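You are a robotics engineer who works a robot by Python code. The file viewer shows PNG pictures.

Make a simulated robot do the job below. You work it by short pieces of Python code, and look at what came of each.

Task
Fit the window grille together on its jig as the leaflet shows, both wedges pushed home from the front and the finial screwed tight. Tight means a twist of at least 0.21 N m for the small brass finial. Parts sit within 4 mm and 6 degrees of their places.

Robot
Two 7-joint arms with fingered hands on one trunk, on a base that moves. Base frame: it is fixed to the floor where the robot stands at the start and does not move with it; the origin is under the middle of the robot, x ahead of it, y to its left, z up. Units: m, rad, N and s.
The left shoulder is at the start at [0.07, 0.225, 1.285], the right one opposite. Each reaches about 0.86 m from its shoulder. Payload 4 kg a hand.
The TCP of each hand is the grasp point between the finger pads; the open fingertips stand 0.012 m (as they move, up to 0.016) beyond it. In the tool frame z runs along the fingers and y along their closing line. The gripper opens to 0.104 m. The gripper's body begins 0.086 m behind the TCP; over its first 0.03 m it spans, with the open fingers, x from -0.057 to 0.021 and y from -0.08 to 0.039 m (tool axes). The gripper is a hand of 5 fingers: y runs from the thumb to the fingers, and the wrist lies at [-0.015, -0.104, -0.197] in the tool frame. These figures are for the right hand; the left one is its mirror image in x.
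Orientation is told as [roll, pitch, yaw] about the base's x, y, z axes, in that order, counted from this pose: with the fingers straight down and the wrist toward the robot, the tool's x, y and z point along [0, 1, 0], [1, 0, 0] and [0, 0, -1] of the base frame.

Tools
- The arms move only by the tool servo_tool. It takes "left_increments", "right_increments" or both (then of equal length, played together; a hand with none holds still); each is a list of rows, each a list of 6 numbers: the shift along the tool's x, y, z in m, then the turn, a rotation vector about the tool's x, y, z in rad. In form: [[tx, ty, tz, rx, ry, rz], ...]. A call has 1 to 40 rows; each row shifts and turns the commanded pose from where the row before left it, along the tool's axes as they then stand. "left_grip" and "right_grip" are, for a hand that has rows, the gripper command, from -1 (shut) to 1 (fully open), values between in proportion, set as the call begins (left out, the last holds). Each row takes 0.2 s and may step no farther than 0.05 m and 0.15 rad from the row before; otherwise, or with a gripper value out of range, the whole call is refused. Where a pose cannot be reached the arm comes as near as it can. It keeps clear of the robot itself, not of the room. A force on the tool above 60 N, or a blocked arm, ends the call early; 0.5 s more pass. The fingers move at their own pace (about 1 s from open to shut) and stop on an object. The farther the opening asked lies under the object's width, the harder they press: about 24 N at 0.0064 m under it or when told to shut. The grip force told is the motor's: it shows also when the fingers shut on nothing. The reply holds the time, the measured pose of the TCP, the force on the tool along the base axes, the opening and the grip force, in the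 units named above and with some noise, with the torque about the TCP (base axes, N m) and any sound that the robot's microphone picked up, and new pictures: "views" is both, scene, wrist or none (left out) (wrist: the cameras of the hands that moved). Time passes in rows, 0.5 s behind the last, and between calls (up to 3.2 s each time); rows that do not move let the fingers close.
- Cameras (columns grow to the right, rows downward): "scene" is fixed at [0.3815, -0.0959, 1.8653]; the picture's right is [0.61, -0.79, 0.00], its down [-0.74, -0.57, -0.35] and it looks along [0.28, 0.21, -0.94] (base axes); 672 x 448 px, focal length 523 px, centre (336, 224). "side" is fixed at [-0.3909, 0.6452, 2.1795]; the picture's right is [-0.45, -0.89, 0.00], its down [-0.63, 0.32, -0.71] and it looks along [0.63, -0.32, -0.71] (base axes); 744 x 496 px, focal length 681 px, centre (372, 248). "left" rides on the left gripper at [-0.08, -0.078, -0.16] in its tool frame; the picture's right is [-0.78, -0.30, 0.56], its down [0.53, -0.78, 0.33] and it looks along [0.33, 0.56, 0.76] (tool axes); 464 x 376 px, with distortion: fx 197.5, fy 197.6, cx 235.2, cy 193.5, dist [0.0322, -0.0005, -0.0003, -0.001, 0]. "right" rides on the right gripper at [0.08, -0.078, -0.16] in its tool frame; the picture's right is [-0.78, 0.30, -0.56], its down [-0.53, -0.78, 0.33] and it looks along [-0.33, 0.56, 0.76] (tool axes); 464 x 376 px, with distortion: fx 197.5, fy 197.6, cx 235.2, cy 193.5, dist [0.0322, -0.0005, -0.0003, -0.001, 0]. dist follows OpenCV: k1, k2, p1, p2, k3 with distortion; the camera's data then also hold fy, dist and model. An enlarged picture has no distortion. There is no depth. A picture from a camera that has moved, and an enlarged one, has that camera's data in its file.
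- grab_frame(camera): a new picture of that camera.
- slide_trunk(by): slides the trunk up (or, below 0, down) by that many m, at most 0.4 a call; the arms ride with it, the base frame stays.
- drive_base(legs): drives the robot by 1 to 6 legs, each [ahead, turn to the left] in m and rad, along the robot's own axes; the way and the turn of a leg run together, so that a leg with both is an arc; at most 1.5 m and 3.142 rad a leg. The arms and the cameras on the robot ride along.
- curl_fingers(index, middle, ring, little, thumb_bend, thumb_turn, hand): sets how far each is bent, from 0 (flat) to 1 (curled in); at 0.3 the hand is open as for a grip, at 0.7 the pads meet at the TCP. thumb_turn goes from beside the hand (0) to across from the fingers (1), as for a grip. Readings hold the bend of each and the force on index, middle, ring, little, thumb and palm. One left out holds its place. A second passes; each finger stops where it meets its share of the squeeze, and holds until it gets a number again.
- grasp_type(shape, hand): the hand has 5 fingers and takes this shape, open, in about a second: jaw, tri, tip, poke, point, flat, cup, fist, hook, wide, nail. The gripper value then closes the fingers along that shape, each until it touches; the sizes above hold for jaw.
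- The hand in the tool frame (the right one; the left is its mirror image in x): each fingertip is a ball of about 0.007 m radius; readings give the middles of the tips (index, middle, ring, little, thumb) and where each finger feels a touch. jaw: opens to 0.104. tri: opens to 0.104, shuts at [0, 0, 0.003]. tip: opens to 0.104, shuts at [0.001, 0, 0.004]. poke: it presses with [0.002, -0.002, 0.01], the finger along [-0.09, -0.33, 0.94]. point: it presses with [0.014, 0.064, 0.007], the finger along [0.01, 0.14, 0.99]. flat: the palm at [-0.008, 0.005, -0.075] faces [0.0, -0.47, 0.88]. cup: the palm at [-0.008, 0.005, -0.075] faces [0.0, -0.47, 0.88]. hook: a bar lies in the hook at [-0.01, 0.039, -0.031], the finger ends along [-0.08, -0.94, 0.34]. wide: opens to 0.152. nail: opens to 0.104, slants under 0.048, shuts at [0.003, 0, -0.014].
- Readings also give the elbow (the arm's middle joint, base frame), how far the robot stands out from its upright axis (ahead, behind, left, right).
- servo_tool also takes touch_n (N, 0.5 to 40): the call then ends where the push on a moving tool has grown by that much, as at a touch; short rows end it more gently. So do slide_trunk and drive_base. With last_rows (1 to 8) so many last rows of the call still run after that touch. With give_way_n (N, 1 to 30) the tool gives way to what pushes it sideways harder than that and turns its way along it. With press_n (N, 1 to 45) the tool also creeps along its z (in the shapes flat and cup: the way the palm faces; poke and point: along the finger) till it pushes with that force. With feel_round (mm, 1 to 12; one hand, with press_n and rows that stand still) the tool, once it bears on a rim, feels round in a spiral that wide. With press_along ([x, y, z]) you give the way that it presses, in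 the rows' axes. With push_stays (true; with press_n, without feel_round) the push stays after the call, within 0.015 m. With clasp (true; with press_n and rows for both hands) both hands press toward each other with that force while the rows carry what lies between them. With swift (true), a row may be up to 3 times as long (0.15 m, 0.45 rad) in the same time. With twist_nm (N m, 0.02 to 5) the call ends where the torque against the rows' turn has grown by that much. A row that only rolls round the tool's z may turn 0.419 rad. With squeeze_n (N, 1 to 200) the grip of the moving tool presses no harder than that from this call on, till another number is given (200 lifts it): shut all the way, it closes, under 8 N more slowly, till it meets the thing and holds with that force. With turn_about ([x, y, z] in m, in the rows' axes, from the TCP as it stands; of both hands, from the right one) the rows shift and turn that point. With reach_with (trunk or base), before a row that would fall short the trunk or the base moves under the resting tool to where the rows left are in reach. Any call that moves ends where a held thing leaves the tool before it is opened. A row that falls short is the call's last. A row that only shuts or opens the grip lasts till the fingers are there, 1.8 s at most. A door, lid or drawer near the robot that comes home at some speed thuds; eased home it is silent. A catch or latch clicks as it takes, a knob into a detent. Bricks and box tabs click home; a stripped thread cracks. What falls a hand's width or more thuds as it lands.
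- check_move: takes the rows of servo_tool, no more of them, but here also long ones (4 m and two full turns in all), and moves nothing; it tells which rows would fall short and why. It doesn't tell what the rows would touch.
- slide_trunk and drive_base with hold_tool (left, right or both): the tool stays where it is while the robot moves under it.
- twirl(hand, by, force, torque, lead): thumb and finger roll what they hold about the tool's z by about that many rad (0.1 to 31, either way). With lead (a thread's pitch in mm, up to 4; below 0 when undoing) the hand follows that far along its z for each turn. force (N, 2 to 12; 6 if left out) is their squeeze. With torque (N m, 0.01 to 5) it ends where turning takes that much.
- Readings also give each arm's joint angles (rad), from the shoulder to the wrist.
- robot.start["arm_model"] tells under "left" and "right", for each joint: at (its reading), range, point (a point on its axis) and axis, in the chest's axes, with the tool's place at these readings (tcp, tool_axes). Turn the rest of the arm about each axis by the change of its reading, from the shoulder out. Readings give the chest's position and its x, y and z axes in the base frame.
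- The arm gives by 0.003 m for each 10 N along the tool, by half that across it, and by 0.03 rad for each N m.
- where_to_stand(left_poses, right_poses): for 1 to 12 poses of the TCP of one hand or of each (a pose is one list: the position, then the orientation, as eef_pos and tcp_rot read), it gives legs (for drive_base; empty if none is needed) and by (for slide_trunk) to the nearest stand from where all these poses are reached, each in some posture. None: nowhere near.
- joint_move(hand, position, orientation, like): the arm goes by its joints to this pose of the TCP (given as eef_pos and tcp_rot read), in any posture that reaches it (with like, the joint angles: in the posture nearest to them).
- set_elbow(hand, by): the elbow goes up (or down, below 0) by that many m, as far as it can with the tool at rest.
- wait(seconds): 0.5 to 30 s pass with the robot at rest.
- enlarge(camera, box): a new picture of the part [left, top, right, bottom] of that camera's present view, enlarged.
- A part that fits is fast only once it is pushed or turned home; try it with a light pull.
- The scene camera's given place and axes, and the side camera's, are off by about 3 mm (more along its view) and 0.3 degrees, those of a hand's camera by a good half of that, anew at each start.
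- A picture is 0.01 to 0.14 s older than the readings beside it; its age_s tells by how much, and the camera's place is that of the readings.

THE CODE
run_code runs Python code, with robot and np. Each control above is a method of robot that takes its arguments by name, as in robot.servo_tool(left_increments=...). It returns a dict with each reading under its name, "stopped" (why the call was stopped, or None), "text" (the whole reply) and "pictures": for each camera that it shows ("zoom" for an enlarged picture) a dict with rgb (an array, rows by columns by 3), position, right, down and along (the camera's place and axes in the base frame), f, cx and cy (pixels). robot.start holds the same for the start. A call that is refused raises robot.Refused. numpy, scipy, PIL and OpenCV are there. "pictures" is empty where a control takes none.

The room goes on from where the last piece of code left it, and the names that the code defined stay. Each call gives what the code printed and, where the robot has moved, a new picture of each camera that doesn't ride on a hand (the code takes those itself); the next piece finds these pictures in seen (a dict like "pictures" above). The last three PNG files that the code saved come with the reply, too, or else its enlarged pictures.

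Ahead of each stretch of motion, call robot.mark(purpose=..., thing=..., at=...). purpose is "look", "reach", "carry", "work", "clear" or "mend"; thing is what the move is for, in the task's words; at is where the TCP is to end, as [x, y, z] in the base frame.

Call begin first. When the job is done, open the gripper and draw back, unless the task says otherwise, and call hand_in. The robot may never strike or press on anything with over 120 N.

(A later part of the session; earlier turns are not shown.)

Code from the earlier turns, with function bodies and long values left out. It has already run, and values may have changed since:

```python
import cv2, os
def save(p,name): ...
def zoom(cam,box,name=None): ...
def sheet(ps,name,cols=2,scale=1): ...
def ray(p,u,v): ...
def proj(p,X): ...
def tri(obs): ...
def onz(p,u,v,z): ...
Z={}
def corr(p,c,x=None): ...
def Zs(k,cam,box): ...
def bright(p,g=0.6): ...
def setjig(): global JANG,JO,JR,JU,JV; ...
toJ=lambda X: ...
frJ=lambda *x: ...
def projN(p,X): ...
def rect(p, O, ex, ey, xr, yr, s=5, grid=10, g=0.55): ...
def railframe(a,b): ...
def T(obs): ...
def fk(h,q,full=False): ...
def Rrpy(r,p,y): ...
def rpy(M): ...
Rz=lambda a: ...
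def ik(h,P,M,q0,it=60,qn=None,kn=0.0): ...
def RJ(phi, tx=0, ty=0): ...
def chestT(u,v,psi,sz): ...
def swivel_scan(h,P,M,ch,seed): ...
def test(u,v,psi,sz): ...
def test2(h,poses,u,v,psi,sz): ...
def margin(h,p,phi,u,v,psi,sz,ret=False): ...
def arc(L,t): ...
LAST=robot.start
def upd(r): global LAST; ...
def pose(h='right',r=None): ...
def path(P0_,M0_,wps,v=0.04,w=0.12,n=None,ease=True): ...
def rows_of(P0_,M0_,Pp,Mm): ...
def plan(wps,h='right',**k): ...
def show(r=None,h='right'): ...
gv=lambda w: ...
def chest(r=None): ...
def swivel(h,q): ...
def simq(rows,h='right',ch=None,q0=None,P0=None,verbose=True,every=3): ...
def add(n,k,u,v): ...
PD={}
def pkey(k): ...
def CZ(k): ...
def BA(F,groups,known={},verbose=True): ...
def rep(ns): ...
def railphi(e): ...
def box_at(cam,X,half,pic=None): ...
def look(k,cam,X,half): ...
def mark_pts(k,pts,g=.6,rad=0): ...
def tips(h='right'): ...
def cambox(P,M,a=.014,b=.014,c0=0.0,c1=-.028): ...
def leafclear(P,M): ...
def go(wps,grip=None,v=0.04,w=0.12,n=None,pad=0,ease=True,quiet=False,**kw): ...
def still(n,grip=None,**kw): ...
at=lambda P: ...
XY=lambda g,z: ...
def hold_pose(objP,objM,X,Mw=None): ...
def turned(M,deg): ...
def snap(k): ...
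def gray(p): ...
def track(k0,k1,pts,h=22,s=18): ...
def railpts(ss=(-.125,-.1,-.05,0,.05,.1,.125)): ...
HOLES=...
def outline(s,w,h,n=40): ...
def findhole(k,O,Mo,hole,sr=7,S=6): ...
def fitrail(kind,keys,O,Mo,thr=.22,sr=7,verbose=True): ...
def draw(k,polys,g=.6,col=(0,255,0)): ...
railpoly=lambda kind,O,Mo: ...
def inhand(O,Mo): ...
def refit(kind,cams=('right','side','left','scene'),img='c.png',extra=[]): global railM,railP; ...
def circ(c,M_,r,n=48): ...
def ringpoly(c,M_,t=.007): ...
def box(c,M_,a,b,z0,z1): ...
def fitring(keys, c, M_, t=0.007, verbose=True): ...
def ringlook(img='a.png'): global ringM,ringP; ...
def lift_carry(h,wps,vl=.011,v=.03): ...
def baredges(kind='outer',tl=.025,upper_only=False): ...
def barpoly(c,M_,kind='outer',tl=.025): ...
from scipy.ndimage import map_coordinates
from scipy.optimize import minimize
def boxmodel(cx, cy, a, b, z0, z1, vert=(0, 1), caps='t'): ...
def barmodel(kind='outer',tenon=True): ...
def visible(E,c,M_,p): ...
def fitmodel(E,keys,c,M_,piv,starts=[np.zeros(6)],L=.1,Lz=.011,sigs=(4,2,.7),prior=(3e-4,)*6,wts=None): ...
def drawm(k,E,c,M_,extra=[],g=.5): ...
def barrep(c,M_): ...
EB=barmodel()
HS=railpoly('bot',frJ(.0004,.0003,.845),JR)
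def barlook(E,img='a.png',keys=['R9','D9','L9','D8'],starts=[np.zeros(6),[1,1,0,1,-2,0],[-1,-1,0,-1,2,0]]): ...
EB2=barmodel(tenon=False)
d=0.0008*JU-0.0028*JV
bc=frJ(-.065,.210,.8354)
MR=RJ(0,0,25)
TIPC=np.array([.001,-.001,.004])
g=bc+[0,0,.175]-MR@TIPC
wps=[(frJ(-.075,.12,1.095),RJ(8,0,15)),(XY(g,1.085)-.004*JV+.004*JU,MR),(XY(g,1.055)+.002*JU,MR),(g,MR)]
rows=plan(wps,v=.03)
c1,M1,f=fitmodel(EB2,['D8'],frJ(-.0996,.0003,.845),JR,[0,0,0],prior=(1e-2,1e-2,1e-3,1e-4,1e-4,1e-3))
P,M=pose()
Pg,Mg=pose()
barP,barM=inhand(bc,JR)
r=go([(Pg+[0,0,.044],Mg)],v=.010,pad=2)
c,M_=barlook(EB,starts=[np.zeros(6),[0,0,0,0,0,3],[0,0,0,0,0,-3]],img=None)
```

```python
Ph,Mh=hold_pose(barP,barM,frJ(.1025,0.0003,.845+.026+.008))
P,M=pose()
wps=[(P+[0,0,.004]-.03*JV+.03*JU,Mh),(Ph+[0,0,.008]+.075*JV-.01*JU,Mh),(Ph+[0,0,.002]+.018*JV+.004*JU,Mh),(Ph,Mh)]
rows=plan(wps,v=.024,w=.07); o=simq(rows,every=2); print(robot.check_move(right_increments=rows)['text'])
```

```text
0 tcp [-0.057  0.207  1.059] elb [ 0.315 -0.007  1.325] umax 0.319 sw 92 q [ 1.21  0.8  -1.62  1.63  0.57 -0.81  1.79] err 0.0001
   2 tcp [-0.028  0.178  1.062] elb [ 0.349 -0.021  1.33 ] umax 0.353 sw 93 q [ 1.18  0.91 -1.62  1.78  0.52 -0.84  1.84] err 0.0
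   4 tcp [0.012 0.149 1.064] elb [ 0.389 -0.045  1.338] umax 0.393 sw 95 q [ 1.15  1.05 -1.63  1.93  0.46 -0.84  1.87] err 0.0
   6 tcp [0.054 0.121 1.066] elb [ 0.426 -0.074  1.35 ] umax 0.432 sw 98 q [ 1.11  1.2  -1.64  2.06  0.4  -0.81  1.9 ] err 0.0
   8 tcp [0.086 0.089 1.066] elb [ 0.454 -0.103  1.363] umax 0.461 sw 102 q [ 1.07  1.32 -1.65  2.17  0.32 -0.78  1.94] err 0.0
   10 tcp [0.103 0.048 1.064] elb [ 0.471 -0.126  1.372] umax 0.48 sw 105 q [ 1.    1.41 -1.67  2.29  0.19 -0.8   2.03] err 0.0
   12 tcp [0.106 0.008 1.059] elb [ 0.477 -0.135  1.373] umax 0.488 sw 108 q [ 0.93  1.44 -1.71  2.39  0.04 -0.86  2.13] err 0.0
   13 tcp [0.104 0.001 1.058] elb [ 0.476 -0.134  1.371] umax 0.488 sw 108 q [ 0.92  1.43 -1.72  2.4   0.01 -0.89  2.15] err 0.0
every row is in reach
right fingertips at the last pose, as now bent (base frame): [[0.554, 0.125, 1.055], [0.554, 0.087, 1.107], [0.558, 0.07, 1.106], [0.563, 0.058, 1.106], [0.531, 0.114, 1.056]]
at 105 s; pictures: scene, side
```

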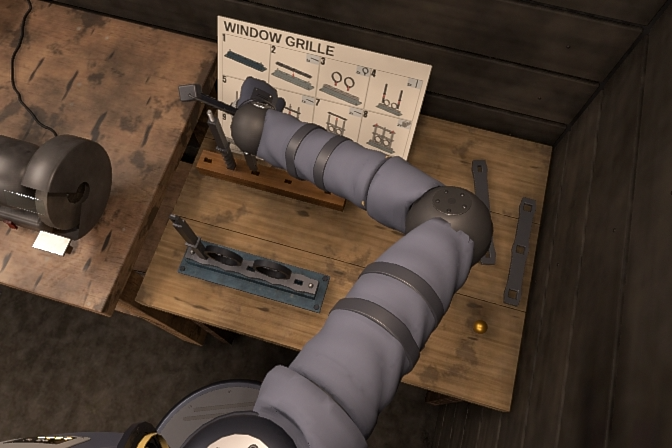

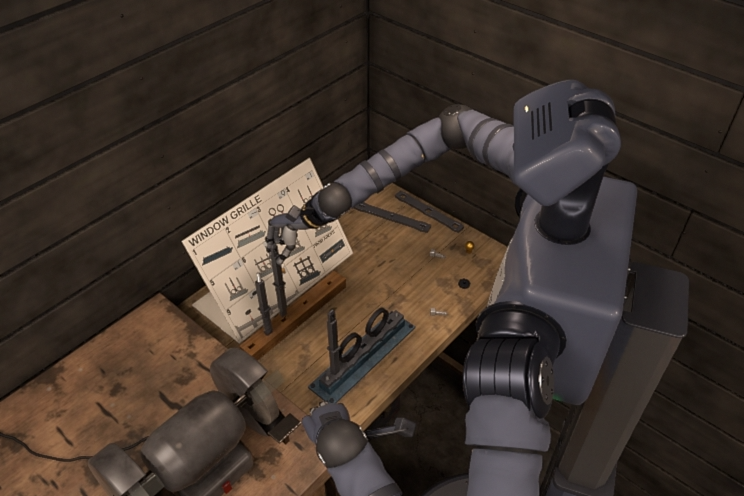

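```python
out,e=swivel_scan('right',*pose(),chest(),LAST['right_joint angles']); cc,Rc=chest()
for tgt in (65,50,35):
    q0=min(out,key=lambda q:abs(swivel('right',q)-tgt)); print(tgt,toJ(cc+Rc@fk('right',q0,True)[2][3]).round(3)); o=simq(rows,q0=q0,every=20)
```

```text
65 [ 0.306 -0.045  1.237]
   0 tcp [-0.057  0.207  1.059] elb [ 0.312 -0.047  1.238] umax 0.319 sw 67 q [ 0.79  0.72 -1.02  1.63  0.51 -0.98  1.43] err 0.0001
   13 tcp [0.104 0.001 1.058] elb [ 0.484 -0.157  1.346] umax 0.488 sw 101 q [ 0.22  1.4  -0.98  2.4   0.07 -0.89  2.  ] err 0.0
50 [ 0.282 -0.076  1.188]
   0 tcp [-0.057  0.207  1.059] elb [ 0.289 -0.079  1.187] umax 0.319 sw 50 q [ 0.59  0.58 -0.69  1.63  0.43 -1.08  1.2 ] err 0.0
   13 tcp [0.104 0.001 1.058] elb [ 0.487 -0.206  1.294] umax 0.488 sw 87 q [-0.32  1.22 -0.34  2.4   0.18 -0.92  1.7 ] err 0.0
35 [ 0.251 -0.103  1.155]
   0 tcp [-0.057  0.207  1.059] elb [ 0.257 -0.107  1.154] umax 0.319 sw 36 q [ 0.49  0.43 -0.46  1.63  0.35 -1.15  1.01] err 0.0
   13 tcp [0.104 0.001 1.058] elb [ 0.447 -0.291  1.201] umax 0.488 sw 61 q [-0.46  0.81 -0.02  2.4   0.34 -1.04  1.19] err 0.0
at 105 s; pictures: none, as the robot has not moved
```

```python
r=upd(robot.set_elbow(hand='right',by=-.18)); show(r); print(swivel('right',r['right_joint angles']))
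rows=plan(wps,v=.024,w=.07); o=simq(rows,every=4)
if max(e[1][0] for e in o)<.46:
    r=upd(robot.servo_tool(right_increments=rows+[[0.]*6]*2)); show(r); print(r['right_fingertips'],r.get('right_touch'))
    c,M_=barlook(EB)
```

```text
t 107.5 stopped None | TCP [ -64.2  210.4 1058.7] phi,rv,ru [-0.16 24.98  0.18] | F(J) [-0.   0.4 -4.5] T(J) [0.03 0.02 0.01] | w 0.0133 gf 10.9 ff [8.9, 0.1, 0.1, 0.0, 8.8, 0.0]
   elbow [ 0.239 -0.111  1.148] q [0.48, 0.372, -0.403, 1.6, 0.318, -1.164, 0.949] chest z 1.4132
    ['stops so far: 1']
31.168243888001307
   0 tcp [-0.059  0.206  1.059] elb [ 0.244 -0.115  1.145] umax 0.318 sw 31 q [ 0.46  0.38 -0.4   1.63  0.32 -1.18  0.96] err 0.0001
   4 tcp [0.012 0.15  1.064] elb [ 0.32  -0.163  1.141] umax 0.393 sw 38 q [ 0.22  0.55 -0.29  1.93  0.39 -1.21  0.98] err 0.0
   8 tcp [0.086 0.089 1.066] elb [ 0.399 -0.227  1.165] umax 0.46 sw 50 q [-0.11  0.73 -0.08  2.17  0.49 -1.13  1.01] err 0.0
   12 tcp [0.106 0.008 1.059] elb [ 0.429 -0.305  1.181] umax 0.488 sw 54 q [-0.45  0.72  0.04  2.39  0.38 -1.07  1.06] err 0.0
   13 tcp [0.104 0.001 1.058] elb [ 0.428 -0.31   1.18 ] umax 0.488 sw 54 q [-0.47  0.7   0.03  2.4   0.36 -1.07  1.07] err 0.0
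t 111.0 stopped None | TCP [ 104.5    2.2 1056.7] phi,rv,ru [-0.16 24.98  0.24] | F(J) [ 0.2  1.  -4.7] T(J) [ 0.01 -0.01 -0.01] | w 0.0119 gf 11.0 ff [9.0, 0.0, 0.0, 0.0, 9.0, 0.0]
   elbow [ 0.427 -0.313  1.177] q [-0.464, 0.689, 0.035, 2.395, 0.367, -1.072, 1.051] chest z 1.4136
    ["right joints allow a turn about the tool's z of: [0.873, -0.873]", 'stops so far: 1']
[[0.0006, 0.0119, 0.0037], [-0.0097, -0.0025, -0.0579], [-0.025, -0.0046, -0.0646], [-0.0376, -0.0053, -0.0701], [-0.0003, -0.014, 0.0026]] [[0.0005, 0.0072, 0.0038], None, None, None, [0.0001, -0.0088, 0.0036]]
-1.46
base [ 99.5  -0.7 878.3] tip [ 99.2  -0.8 852.3] shoulder [ 101.5    0.7 1068.3] rot(u,v,z) [-0.4   0.62  0.41]
at 111 s; pictures: scene, side, a.png
```

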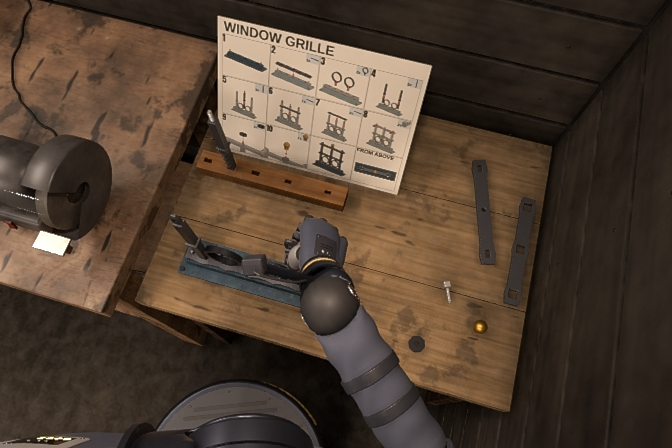

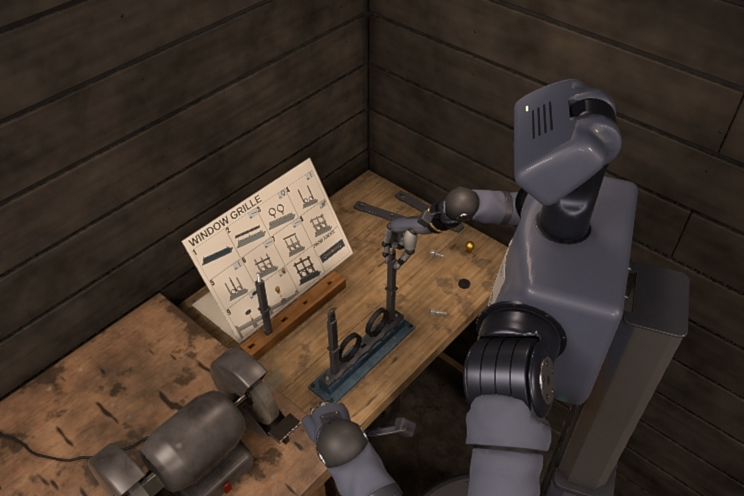

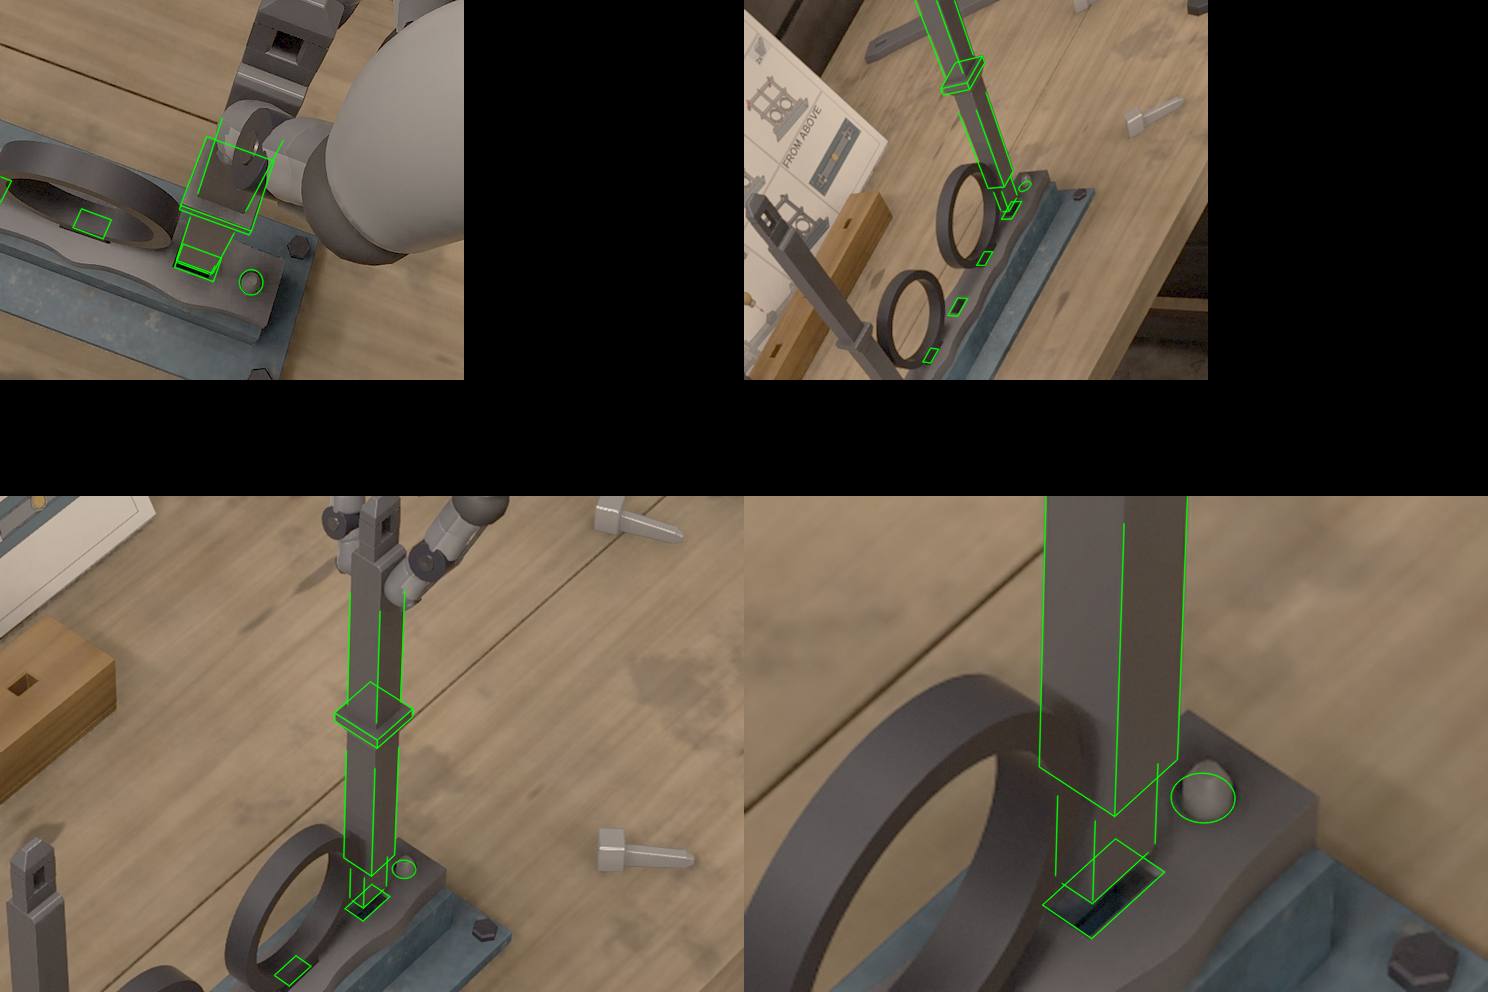

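```python
barP,barM=inhand(c,M_); P,M=pose(); d=0.0010*JU+0.0010*JV
r=go([(P+d-[0,0,.004],M),(P+d-[0,0,.018],M),(P+d-.0015*JU-.001*JV-[0,0,.040],M)],v=.005,ease=False,touch_n=8); print(r['right_fingertips'],r.get('right_touch'))
c,M_=barlook(EB2,img=None)
sheet([drawm(k,EB2,c,M_,HS) for k in ['R9','D8']],'a.png')
```

```text
t 112.2 stopped stopped in row 4 (right hand): the force on the tool changed by as much as was asked; the commanded pose now lies on the row's line, as far along as the tool got | TCP [ 105.3    2.8 1053.8] phi,rv,ru [-0.16 25.1   0.18] | F(J) [ 0.1 -0.4 -2. ] T(J) [ 0.   -0.04 -0.02] | w 0.0128 gf 10.7 ff [9.4, 0.0, 0.0, 0.0, 9.5, 0.0]
   elbow [ 0.424 -0.316  1.18 ] q [-0.468, 0.686, 0.037, 2.382, 0.367, -1.056, 1.044] chest z 1.4136
    ["right joints allow a turn about the tool's z of: [1.047, -0.873]", 'stops so far: 1', "stopped in row 4 (right hand): the force on the tool changed by as much as was asked; the commanded pose now lies on the row's line, as far along as the tool got"]
[[0.0006, 0.0119, 0.0037], [-0.0097, -0.0025, -0.0579], [-0.025, -0.0046, -0.0646], [-0.0376, -0.0053, -0.0701], [0.0008, -0.0136, 0.003]] [[0.0014, 0.0063, 0.0039], None, None, None, [0.0013, -0.0084, 0.0031]]
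-1.32
base [103.3  -0.6 875.4] tip [103.5  -0.9 849.4] shoulder [ 102.     1.7 1065.3] rot(u,v,z) [-0.69 -0.38 -0.48]
at 112 s; pictures: scene, side, a.png
```

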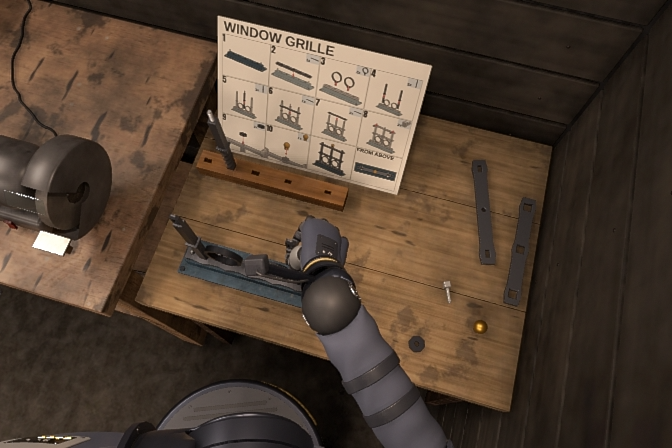

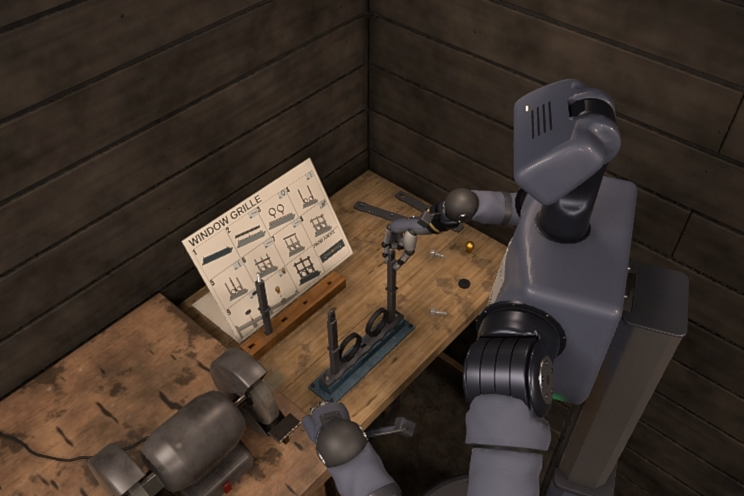

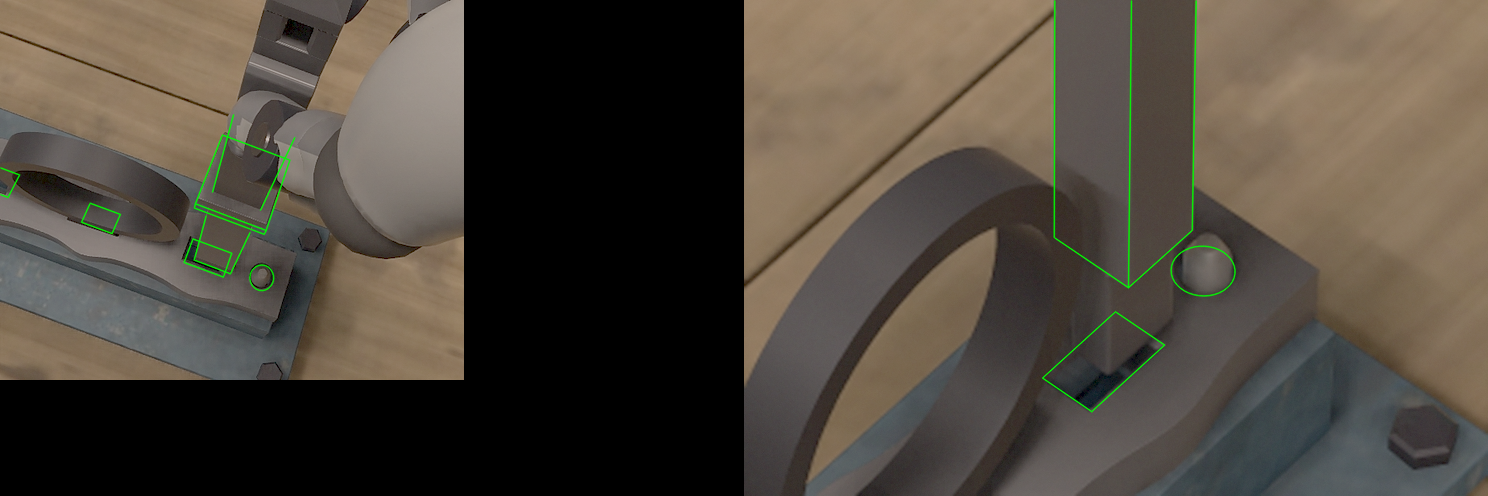

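```python
look('D7','side',frJ(.103,0,.853),12); look('L7','left',frJ(.103,0,.853),16); look('R7','right',frJ(.103,0,.85),22)
for u,v in [(1109-744,374),(1172-744,322)]: print(toJ(onz(CZ('D8'),u,v,.845)))
sheet([drawm(k,EB,c,M_,HS,.4) for k in ['R7','L7']]+[bright(Z['D7'],.4),drawm('D7',EB,c,M_,HS,.4)],'a.png')
```

```text
[ 0.099 -0.002  0.845]
[ 0.1139 -0.0027  0.845 ]
at 112 s; pictures: a.png
```

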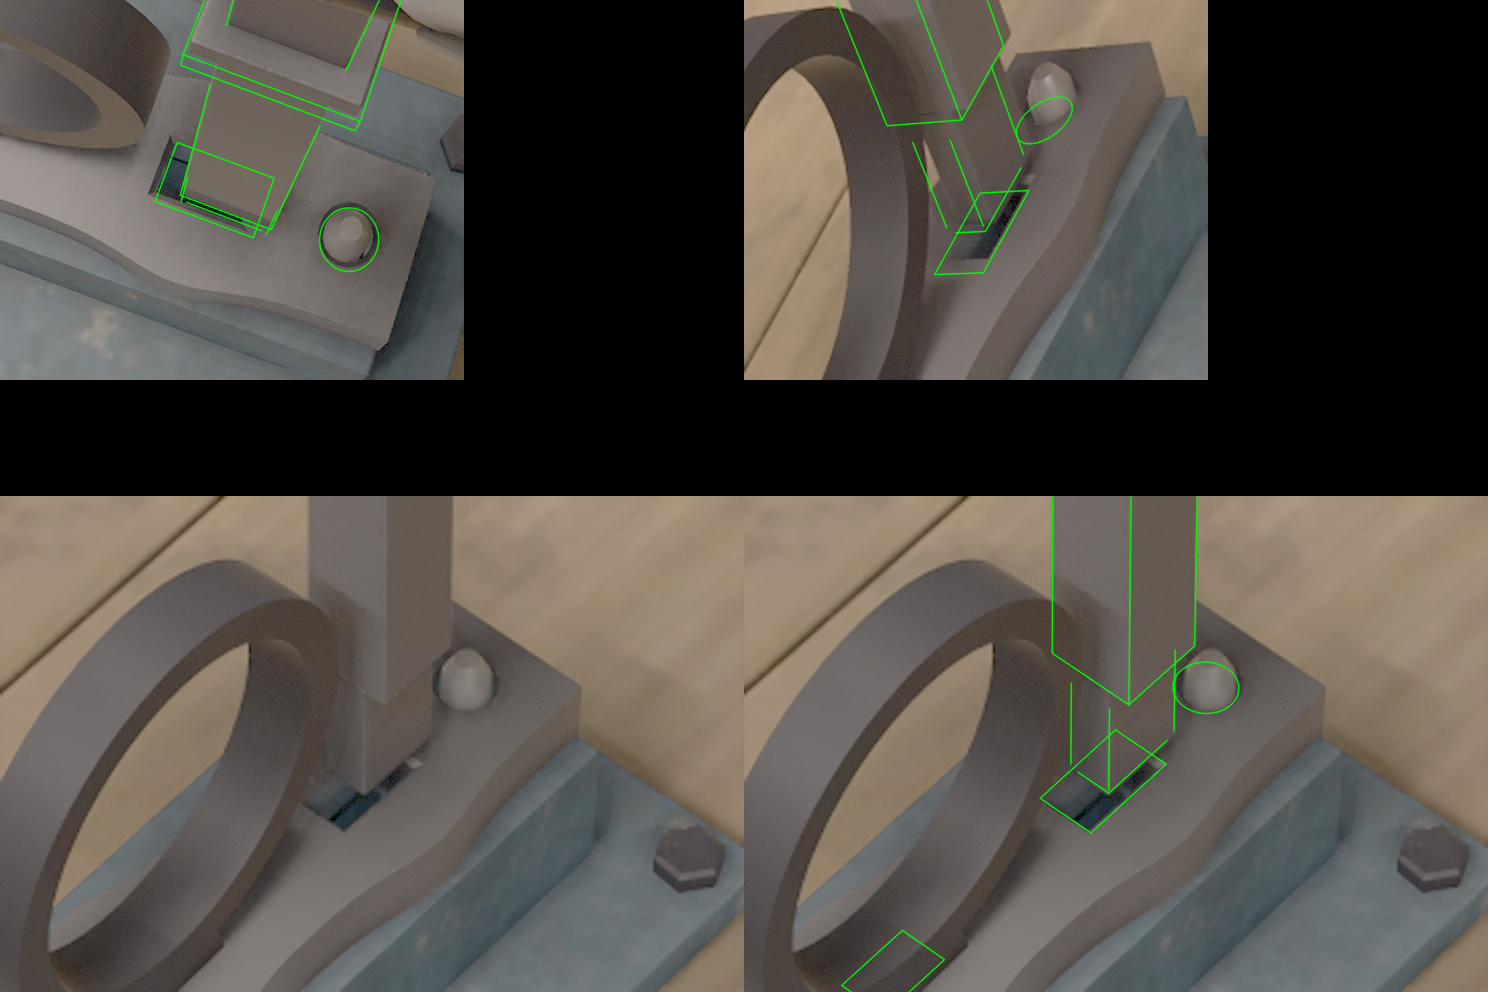

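```python
PL=[]
for a,b in [((84,89),(142,482)),((633,241),(639,35)),((592,386),(778,125)),((31,226),(287,596))]:
    X,e=tri([(CZ('A0'),*a),(CZ('D_jig2'),b[0]/1.25,b[1]/1.25)]); PL.append(X); print((toJ(X)*1000).round(1),e)
def hexa(c,r=.0058): return c+outline(0,2000*r,None,7)
def static_edges():
    E=[]
    a,b,z=.1535,.0385,.8083
    q=[frJ(-a,-b,z),frJ(a,-b,z),frJ(a,b,z),frJ(-a,b,z)]
    E+=[np.array([q[i],q[(i+1)%4]]) for i in range(4)]
    for h in HOLES['bot']:
        if abs(h[0])==.05: continue
        o=frJ(.0004,.0003,.845)+outline(*h,n=13)@JR.T; E+=[o[i:i+2] for i in range(len(o)-1)]
    for s in(-1,1):
        E.append(np.array([frJ(s*.1375+.0004,-.0137,.845),frJ(s*.1375+.0004,.0143,.845)]))
    for cu in (-.0496,.0504):
        for r_ in (.0373,.0311):
            o=circ(frJ(cu,-.0066,.8885),JR,r_,25); E+=[o[i:i+2] for i in range(24)]
    return E
def register(k,E=None,verbose=True):
    E=E or static_edges(); PD.pop(pkey(k),None); p0=CZ(k)
    g=np.log(cv2.GaussianBlur(np.asarray(Z[k]['rgb']).astype(np.float32),(0,0),.9)+6)
    gx,gy=cv2.Sobel(g,cv2.CV_32F,1,0),cv2.Sobel(g,cv2.CV_32F,0,1); J=np.stack([(gx*gx).sum(2),(gx*gy).sum(2),(gy*gy).sum(2)]); mag=J[0]+J[2]+1e-6; G=J/mag*np.minimum(mag**.25,.9)
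    pts=[];dr=[]
    for e in E:
        l=np.linalg.norm(e[1]-e[0]); n=max(1,int(l/.003)); t=(np.arange(n)+.5)/n; pts.append(e[0]+t[:,None]*(e[1]-e[0])); dr.append(np.tile((e[1]-e[0])/l,(n,1)))
    pts=np.concatenate(pts);dr=np.concatenate(dr); u,v=projN(p0,pts); u2,v2=projN(p0,pts+.001*dr); nx,ny=v2-v,u-u2; nn=np.hypot(nx,ny); nx/=nn; ny/=nn
    ok=(u>3)&(v>3)&(u<g.shape[1]-3)&(v<g.shape[0]-3); pts,nx,ny=pts[ok],nx[ok],ny[ok]
    sc=np.array([.0008]*3+[.002]*3); x=np.zeros(6)
    for sg in (4,2,.8):
        GG=[cv2.GaussianBlur(G[i],(0,0),sg) for i in range(3)]
        def cost(x):
            u,v=projN(corr(p0,None,x*sc),pts); a,b,d=[map_coordinates(g_,[v-.5,u-.5],order=1) for g_ in GG]
            return -(2*(a*nx*nx+2*b*nx*ny+d*ny*ny)-(a+d)).mean()+.002*(x@x)
        o=minimize(cost,x,method='Powell',options=dict(xtol=.02,ftol=1e-3)); x=o.x
    PD[pkey(k)]=x*sc
    if verbose: print('reg',k,(x*sc*1000).round(1),round(o.fun,2),len(pts))
look('Rw','right',frJ(.07,0,.85),70); look('Lw','left',frJ(.03,0,.87),70); look('Dw','side',frJ(0,0,.85),70)
register('Rw'); register('Lw')
sheet([draw(k,static_edges(),.5) for k in ['Rw','Lw','Dw']],'a.png')
c2,M2,f=fitmodel(EB,['R9','D9','L9','D8'],c,M_,[0,0,.09],starts=[np.zeros(6),[2,2,-3,0,0,0]],prior=(1e-4,1e-4,2e-4,1e-4,1e-4,1e-4)); barrep(c2,M2)
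```

```text
[-154.8   39.   805.9] [np.float64(0.0), np.float64(0.0)]
[154.4  39.9 805.4] [np.float64(0.7), np.float64(0.7)]
[155.6 -38.9 805.8] [np.float64(0.1), np.float64(0.1)]
[-153.7  -40.1  804.4] [np.float64(0.1), np.float64(0.1)]
reg Rw [-0.   0.9  1.9 -0.1  0.2 -2.9] -0.58 413
reg Lw [-0.2 -0.   1.1 -1.4 -2.3 -0. ] -0.5 527
base [104.1  -0.  874.2] tip [104.3  -0.3 848.2] shoulder [ 102.3    2.3 1064.2] rot(u,v,z) [-0.7  -0.54 -0.73]
at 112 s; pictures: a.png
```

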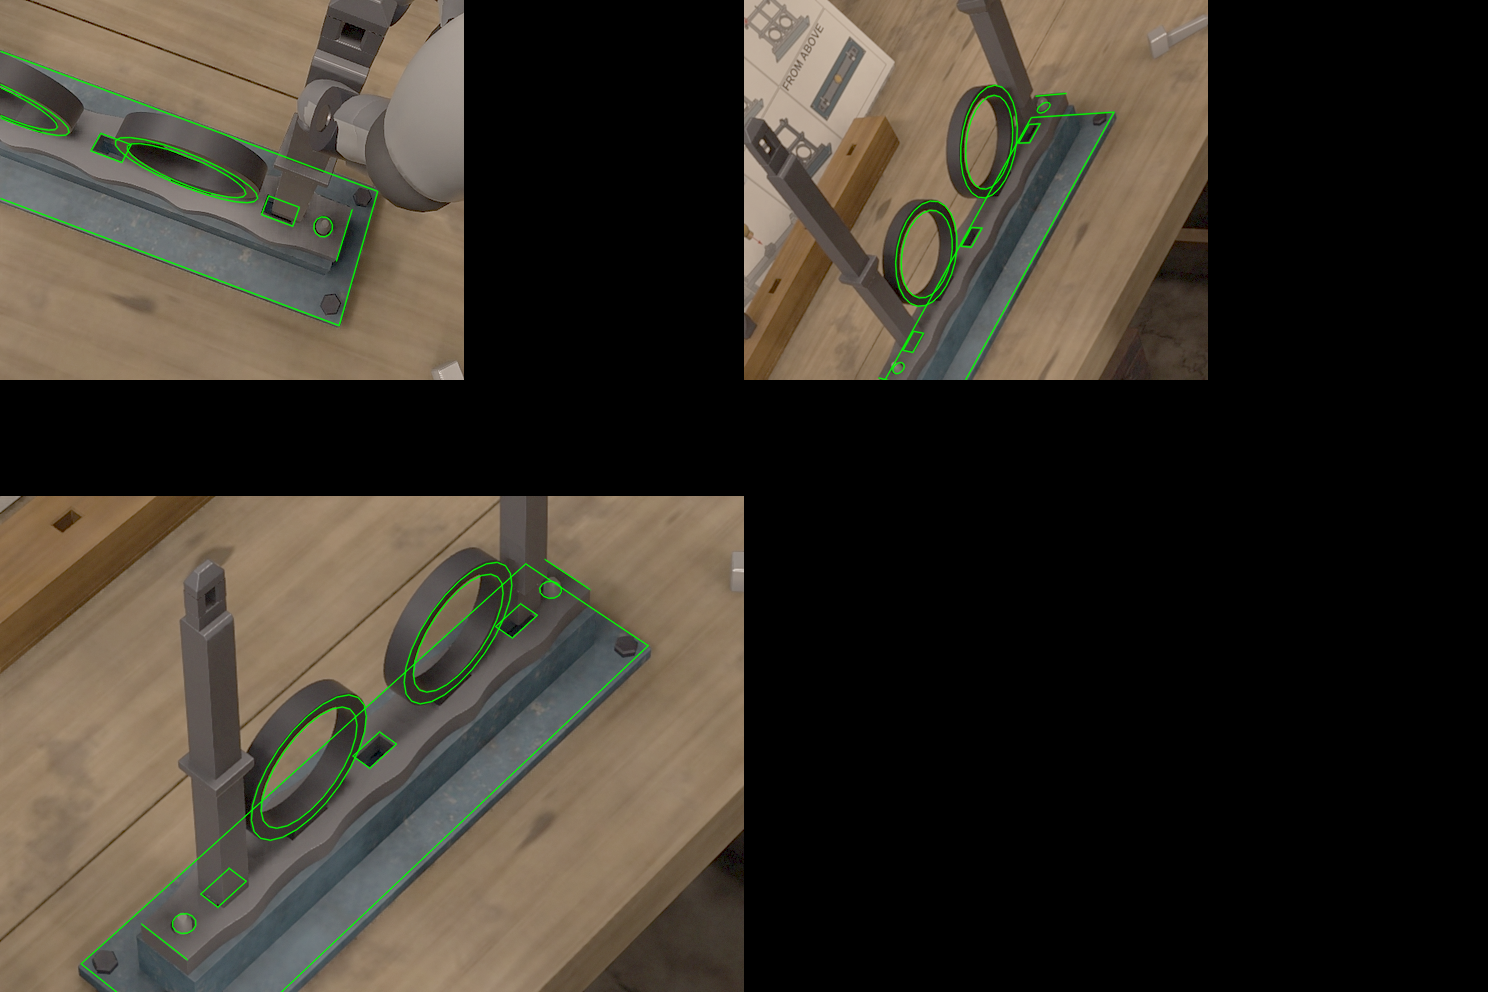

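```python
_se=static_edges
def static_edges():
    a,b,z=.1548,.0396,.8056
    q=[frJ(-a+.0004,-b,z),frJ(a+.0004,-b,z),frJ(a+.0004,b,z),frJ(-a+.0004,b,z)]
    return [np.array([q[i],q[(i+1)%4]]) for i in (0,1,3)]+_se()[4:]
register('Rw'); register('Lw')
c2,M2,f=fitmodel(EB,['R9','D9','L9','D8'],c,M_,[0,0,.09],starts=[np.zeros(6),[2,2,-3,0,0,0]],prior=(1e-4,1e-4,2e-4,1e-4,1e-4,1e-4)); barrep(c2,M2)
P,M=pose(); barP,barM=inhand(frJ(.1055,.001,.8715),M2)
robot.mark(purpose='mend',thing='right outer bar',at=at(P+[0,0,.004]-.003*JU))
r=go([(P+[0,0,.003],M),(P+[0,0,.004]-.003*JU,M)],v=.003,ease=False,pad=2)
_bl=barlook
def barlook(E,img='a.png',starts=[np.zeros(6),[1.5,1.5,-2,0,0,0]]):
    P,M=pose(); c=P+M@barP; M_=M@barM; cj=frJ(toJ(c)[0]*.7,0,.86)
    look('Rw','right',cj,70); look('Lw','left',cj,70); register('Rw',verbose=False); register('Lw',verbose=False)
    look('R9','right',c+[0,0,.04],35); look('D9','side',c+[0,0,.07],65); look('L9','left',c+[0,0,.04],45); look('D8','side',c,24)
    c,M_,f=fitmodel(E,['R9','D9','L9','D8'],c,M_,[0,0,.09],starts=starts,prior=(1e-4,1e-4,1e-3,1e-4,1e-4,1e-4)); print(round(f,2)); barrep(c,M_)
    if img: sheet([drawm(k,E,c,M_,HS,.45) for k in ['R9','L9','D8']],img,cols=3,scale=.85)
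    return c,M_
c,M_=barlook(EB)
```

```text
reg Rw [ 0.2  1.4  0.2  0.6  1.4 -2. ] -0.67 330
reg Lw [ 0.3  0.3  0.1 -2.  -2.3  0.8] -0.62 438
base [104.7   0.4 873.3] tip [104.9   0.1 847.3] shoulder [ 103.     2.8 1063.3] rot(u,v,z) [-0.72 -0.51 -0.54]
t 113.3 stopped None | TCP [ 102.1    2.8 1056.2] phi,rv,ru [-0.29 24.98  0.18] | F(J) [-0.2  0.4 -5. ] T(J) [-0.01  0.03 -0.01] | w 0.0127 gf 11.3 ff [9.4, 0.0, 0.0, 0.1, 9.3, 0.0]
   elbow [ 0.422 -0.313  1.176] q [-0.457, 0.684, 0.03, 2.391, 0.363, -1.075, 1.047] chest z 1.4136
    ["right joints allow a turn about the tool's z of: [0.873, -0.873]", 'stops so far: 1']
-1.77
base [ 97.4   0.8 875.5] tip [ 96.9   0.7 849.5] shoulder [ 101.2    2.1 1065.4] rot(u,v,z) [-0.39  1.15 -0.38]
at 113 s; pictures: scene, side, a.png
```

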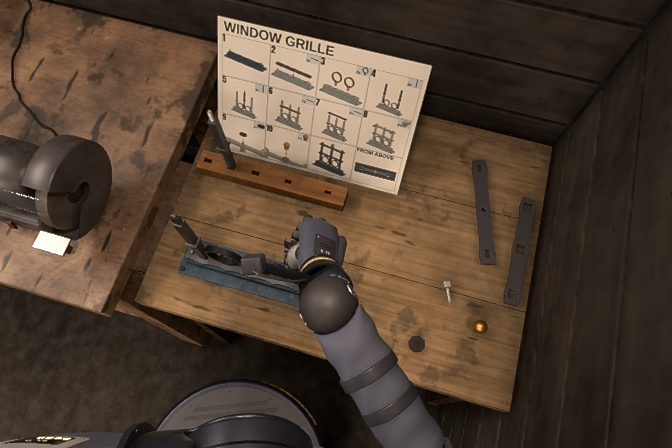

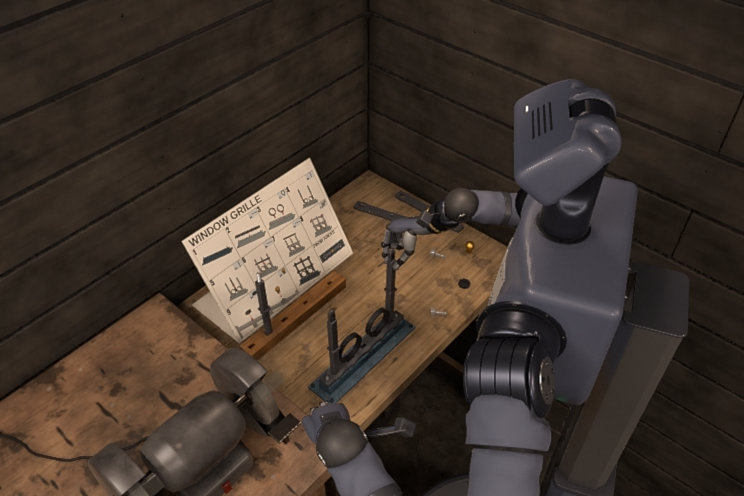

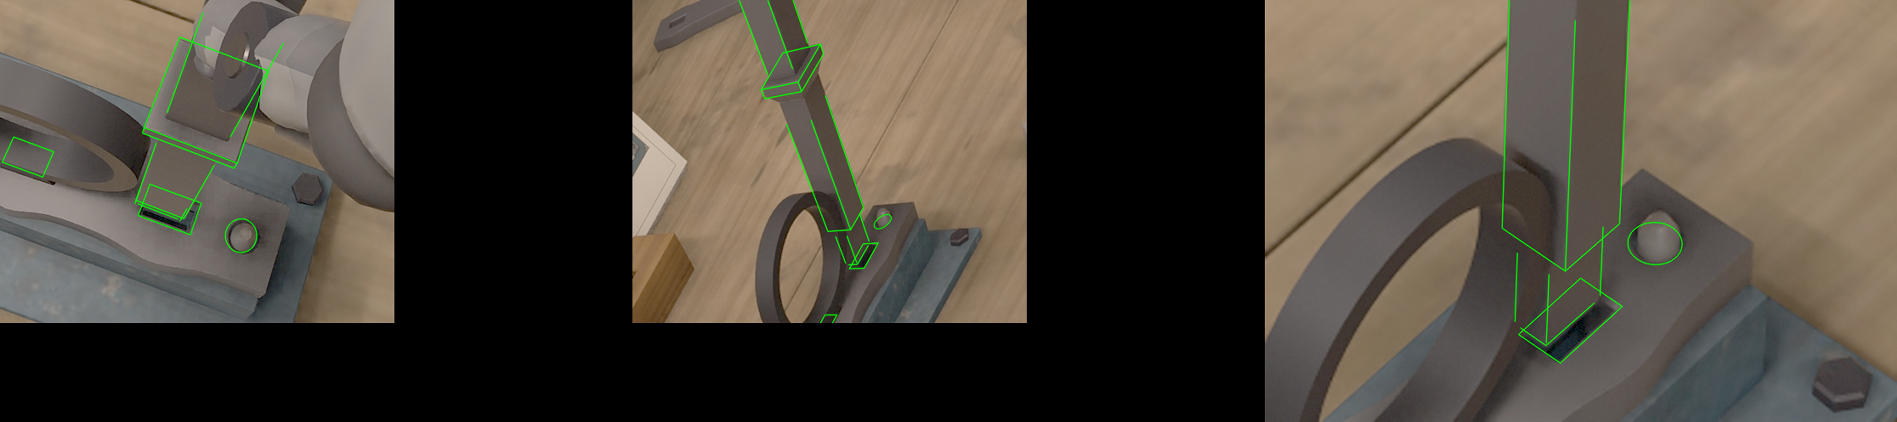

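```python
import inspect
print(pose('right'))
```

```text
(array([0.546 , 0.1194, 1.0562]), array([[-0.3324,  0.9305, -0.1538],
       [ 0.8433,  0.3663,  0.3933],
       [ 0.4223,  0.001 , -0.9064]]))
at 113 s; pictures: none, as the robot has not moved
```

```python
barP,barM=inhand(c,M_)
c,M_=barlook(EB)
P,M=pose(); print(toJ(P)*1000); 
```

```text
-1.75
base [ 97.5   0.8 875.6] tip [ 97.    0.6 849.6] shoulder [ 101.1    2.1 1065.6] rot(u,v,z) [-0.39  1.1  -0.27]
[ 102.0736    2.7526 1056.2   ]
at 113 s; pictures: a.png
```

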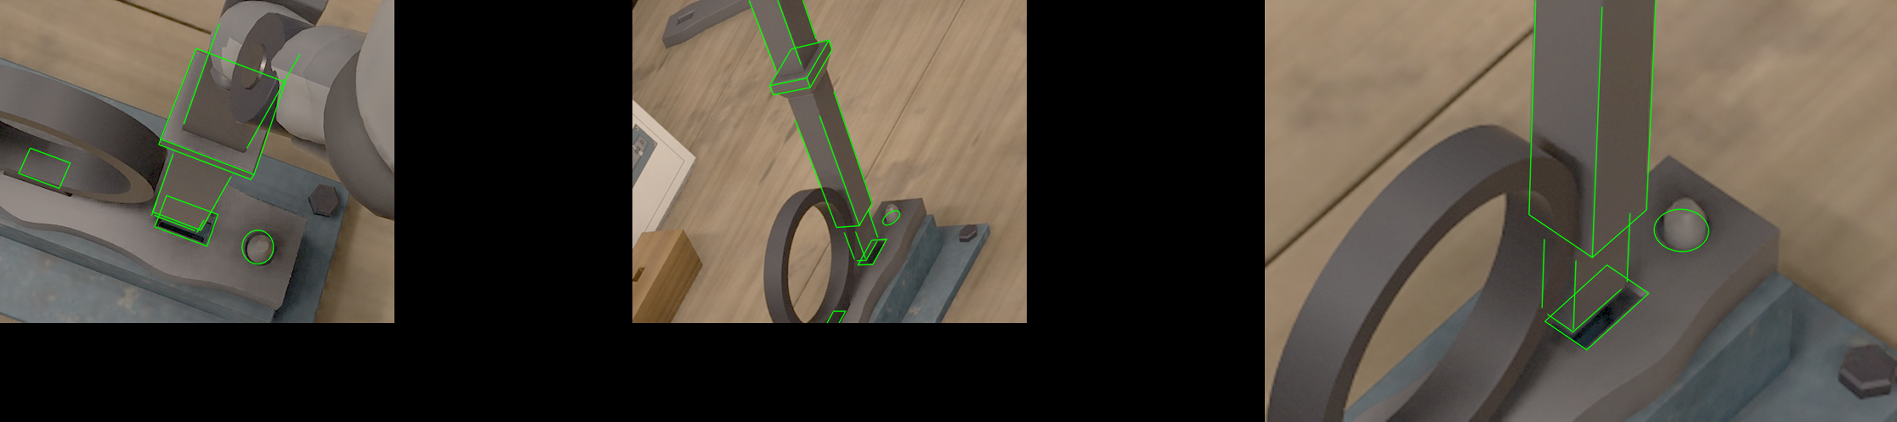

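```python
barP,barM=inhand(c,M_)
P,M=pose()
robot.mark(purpose='carry',thing='right outer bar',at=[float(x) for x in frJ(.1035,.0024,1.024)])
r=go([(P+JR@[.0031,-.0003,-.0005],M),(P+JR@[.0031,-.0003,-.012],M)],v=.003,ease=False,touch_n=5)
c,M_=barlook(EB)
```

```text
t 114.9 stopped stopped in row 5 (right hand): the force on the tool changed by as much as was asked; the commanded pose now lies on the row's line, as far along as the tool got | TCP [ 105.7    4.1 1052.9] phi,rv,ru [-0.1  25.15  0.21] | F(J) [-0.3  0.4 -2.7] T(J) [-0.02  0.01 -0.01] | w 0.0128 gf 10.9 ff [9.7, 0.0, 0.0, 0.1, 9.6, 0.0]
   elbow [ 0.425 -0.315  1.176] q [-0.468, 0.684, 0.037, 2.382, 0.367, -1.059, 1.042] chest z 1.4136
    ["right joints allow a turn about the tool's z of: [0.873, -0.873]", 'stops so far: 1', "stopped in row 5 (right hand): the force on the tool changed by as much as was asked; the commanded pose now lies on the row's line, as far along as the tool got"]
-1.79
base [105.2  -0.6 873.5] tip [105.4  -1.1 847.5] shoulder [ 103.3    3.2 1063.5] rot(u,v,z) [-1.14 -0.58 -0.34]
at 115 s; pictures: scene, side, a.png
```

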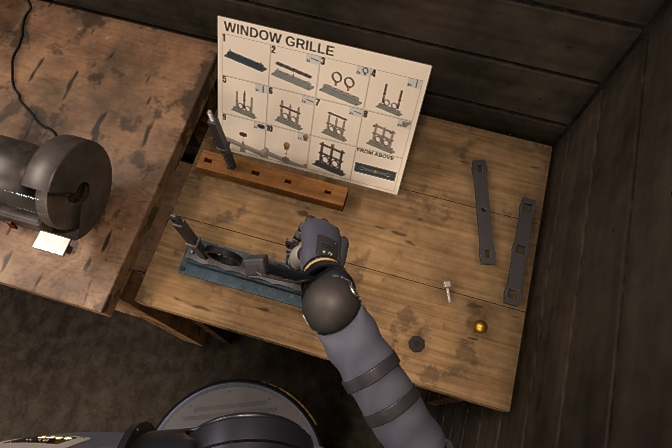

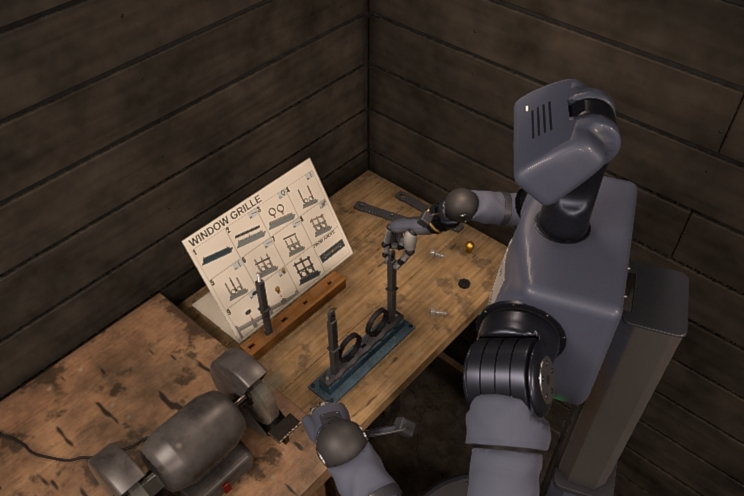

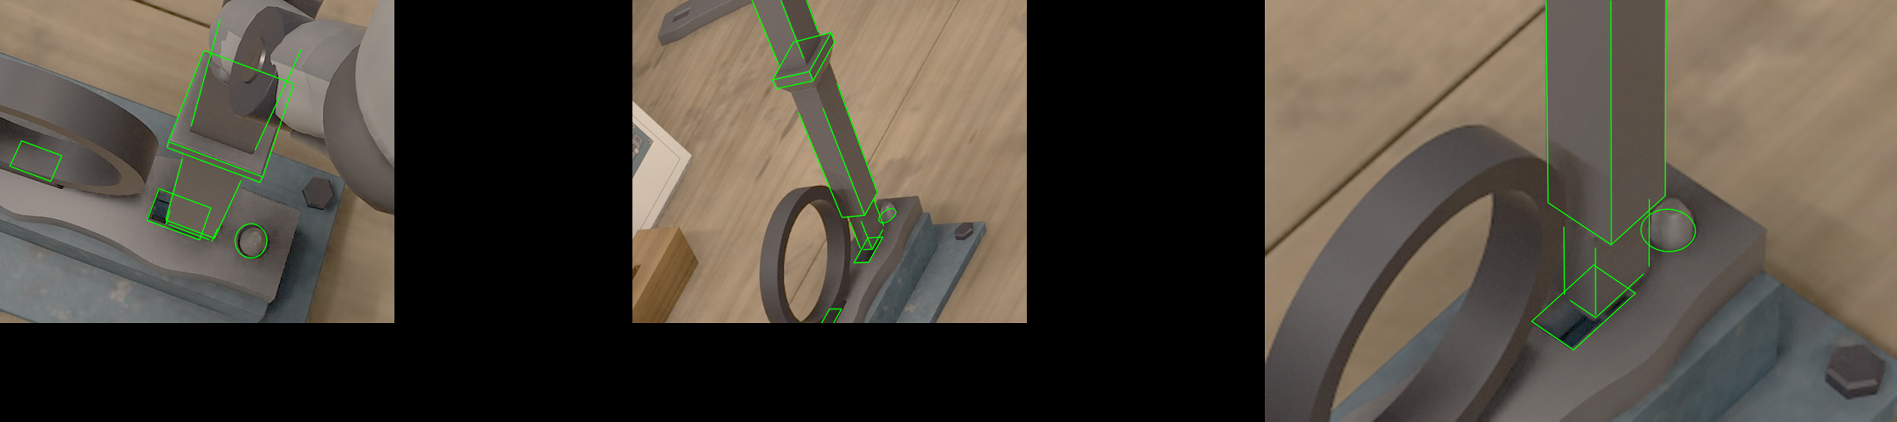

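```python
barP,barM=inhand(c,M_)
P,M=pose()
robot.mark(purpose='mend',thing='right outer bar',at=[float(x) for x in P+JR@[-.003,-.0005,.003]])
Pp=np.array([P+JR@[0,0,.001*k] for k in (1,2,3)]+[P+JR@[-.003*k/4,-.0005*k/4,.003] for k in (1,2,3,4)]); rows=rows_of(P,M,Pp,[M]*len(Pp))
r=upd(robot.servo_tool(right_increments=rows)); show(r)
ks=[]
for i in range(6):
    p=look('Q%d'%i,'side',frJ(.1,0,.865),24); ks.append('Q%d'%i); print(p.get('age_s'),p.get('t'))
sheet([drawm(k,EB,c,M_,HS,.45) for k in ks],'b.png',cols=3,scale=.7)
c,M_=barlook(EB)
```

```text
t 116.6 stopped None | TCP [ 103.2    1.3 1054.1] phi,rv,ru [-0.35 25.04  0.32] | F(J) [-0.2 -0.2 -4.1] T(J) [ 0.02 -0.01  0.01] | w 0.0128 gf 10.9 ff [9.3, 0.0, 0.0, 0.0, 9.4, 0.0]
   elbow [ 0.421 -0.315  1.176] q [-0.459, 0.679, 0.028, 2.389, 0.36, -1.073, 1.044] chest z 1.4136
    ["right joints allow a turn about the tool's z of: [0.873, -0.873]", 'stops so far: 1']
0.064 None
0.064 None
0.064 None
0.064 None
0.064 None
0.064 None
-1.79
base [101.4  -0.9 875.7] tip [101.5  -1.2 849.7] shoulder [ 100.3    1.  1065.6] rot(u,v,z) [-0.58 -0.31 -0.23]
at 117 s; pictures: scene, side, b.png, a.png
```

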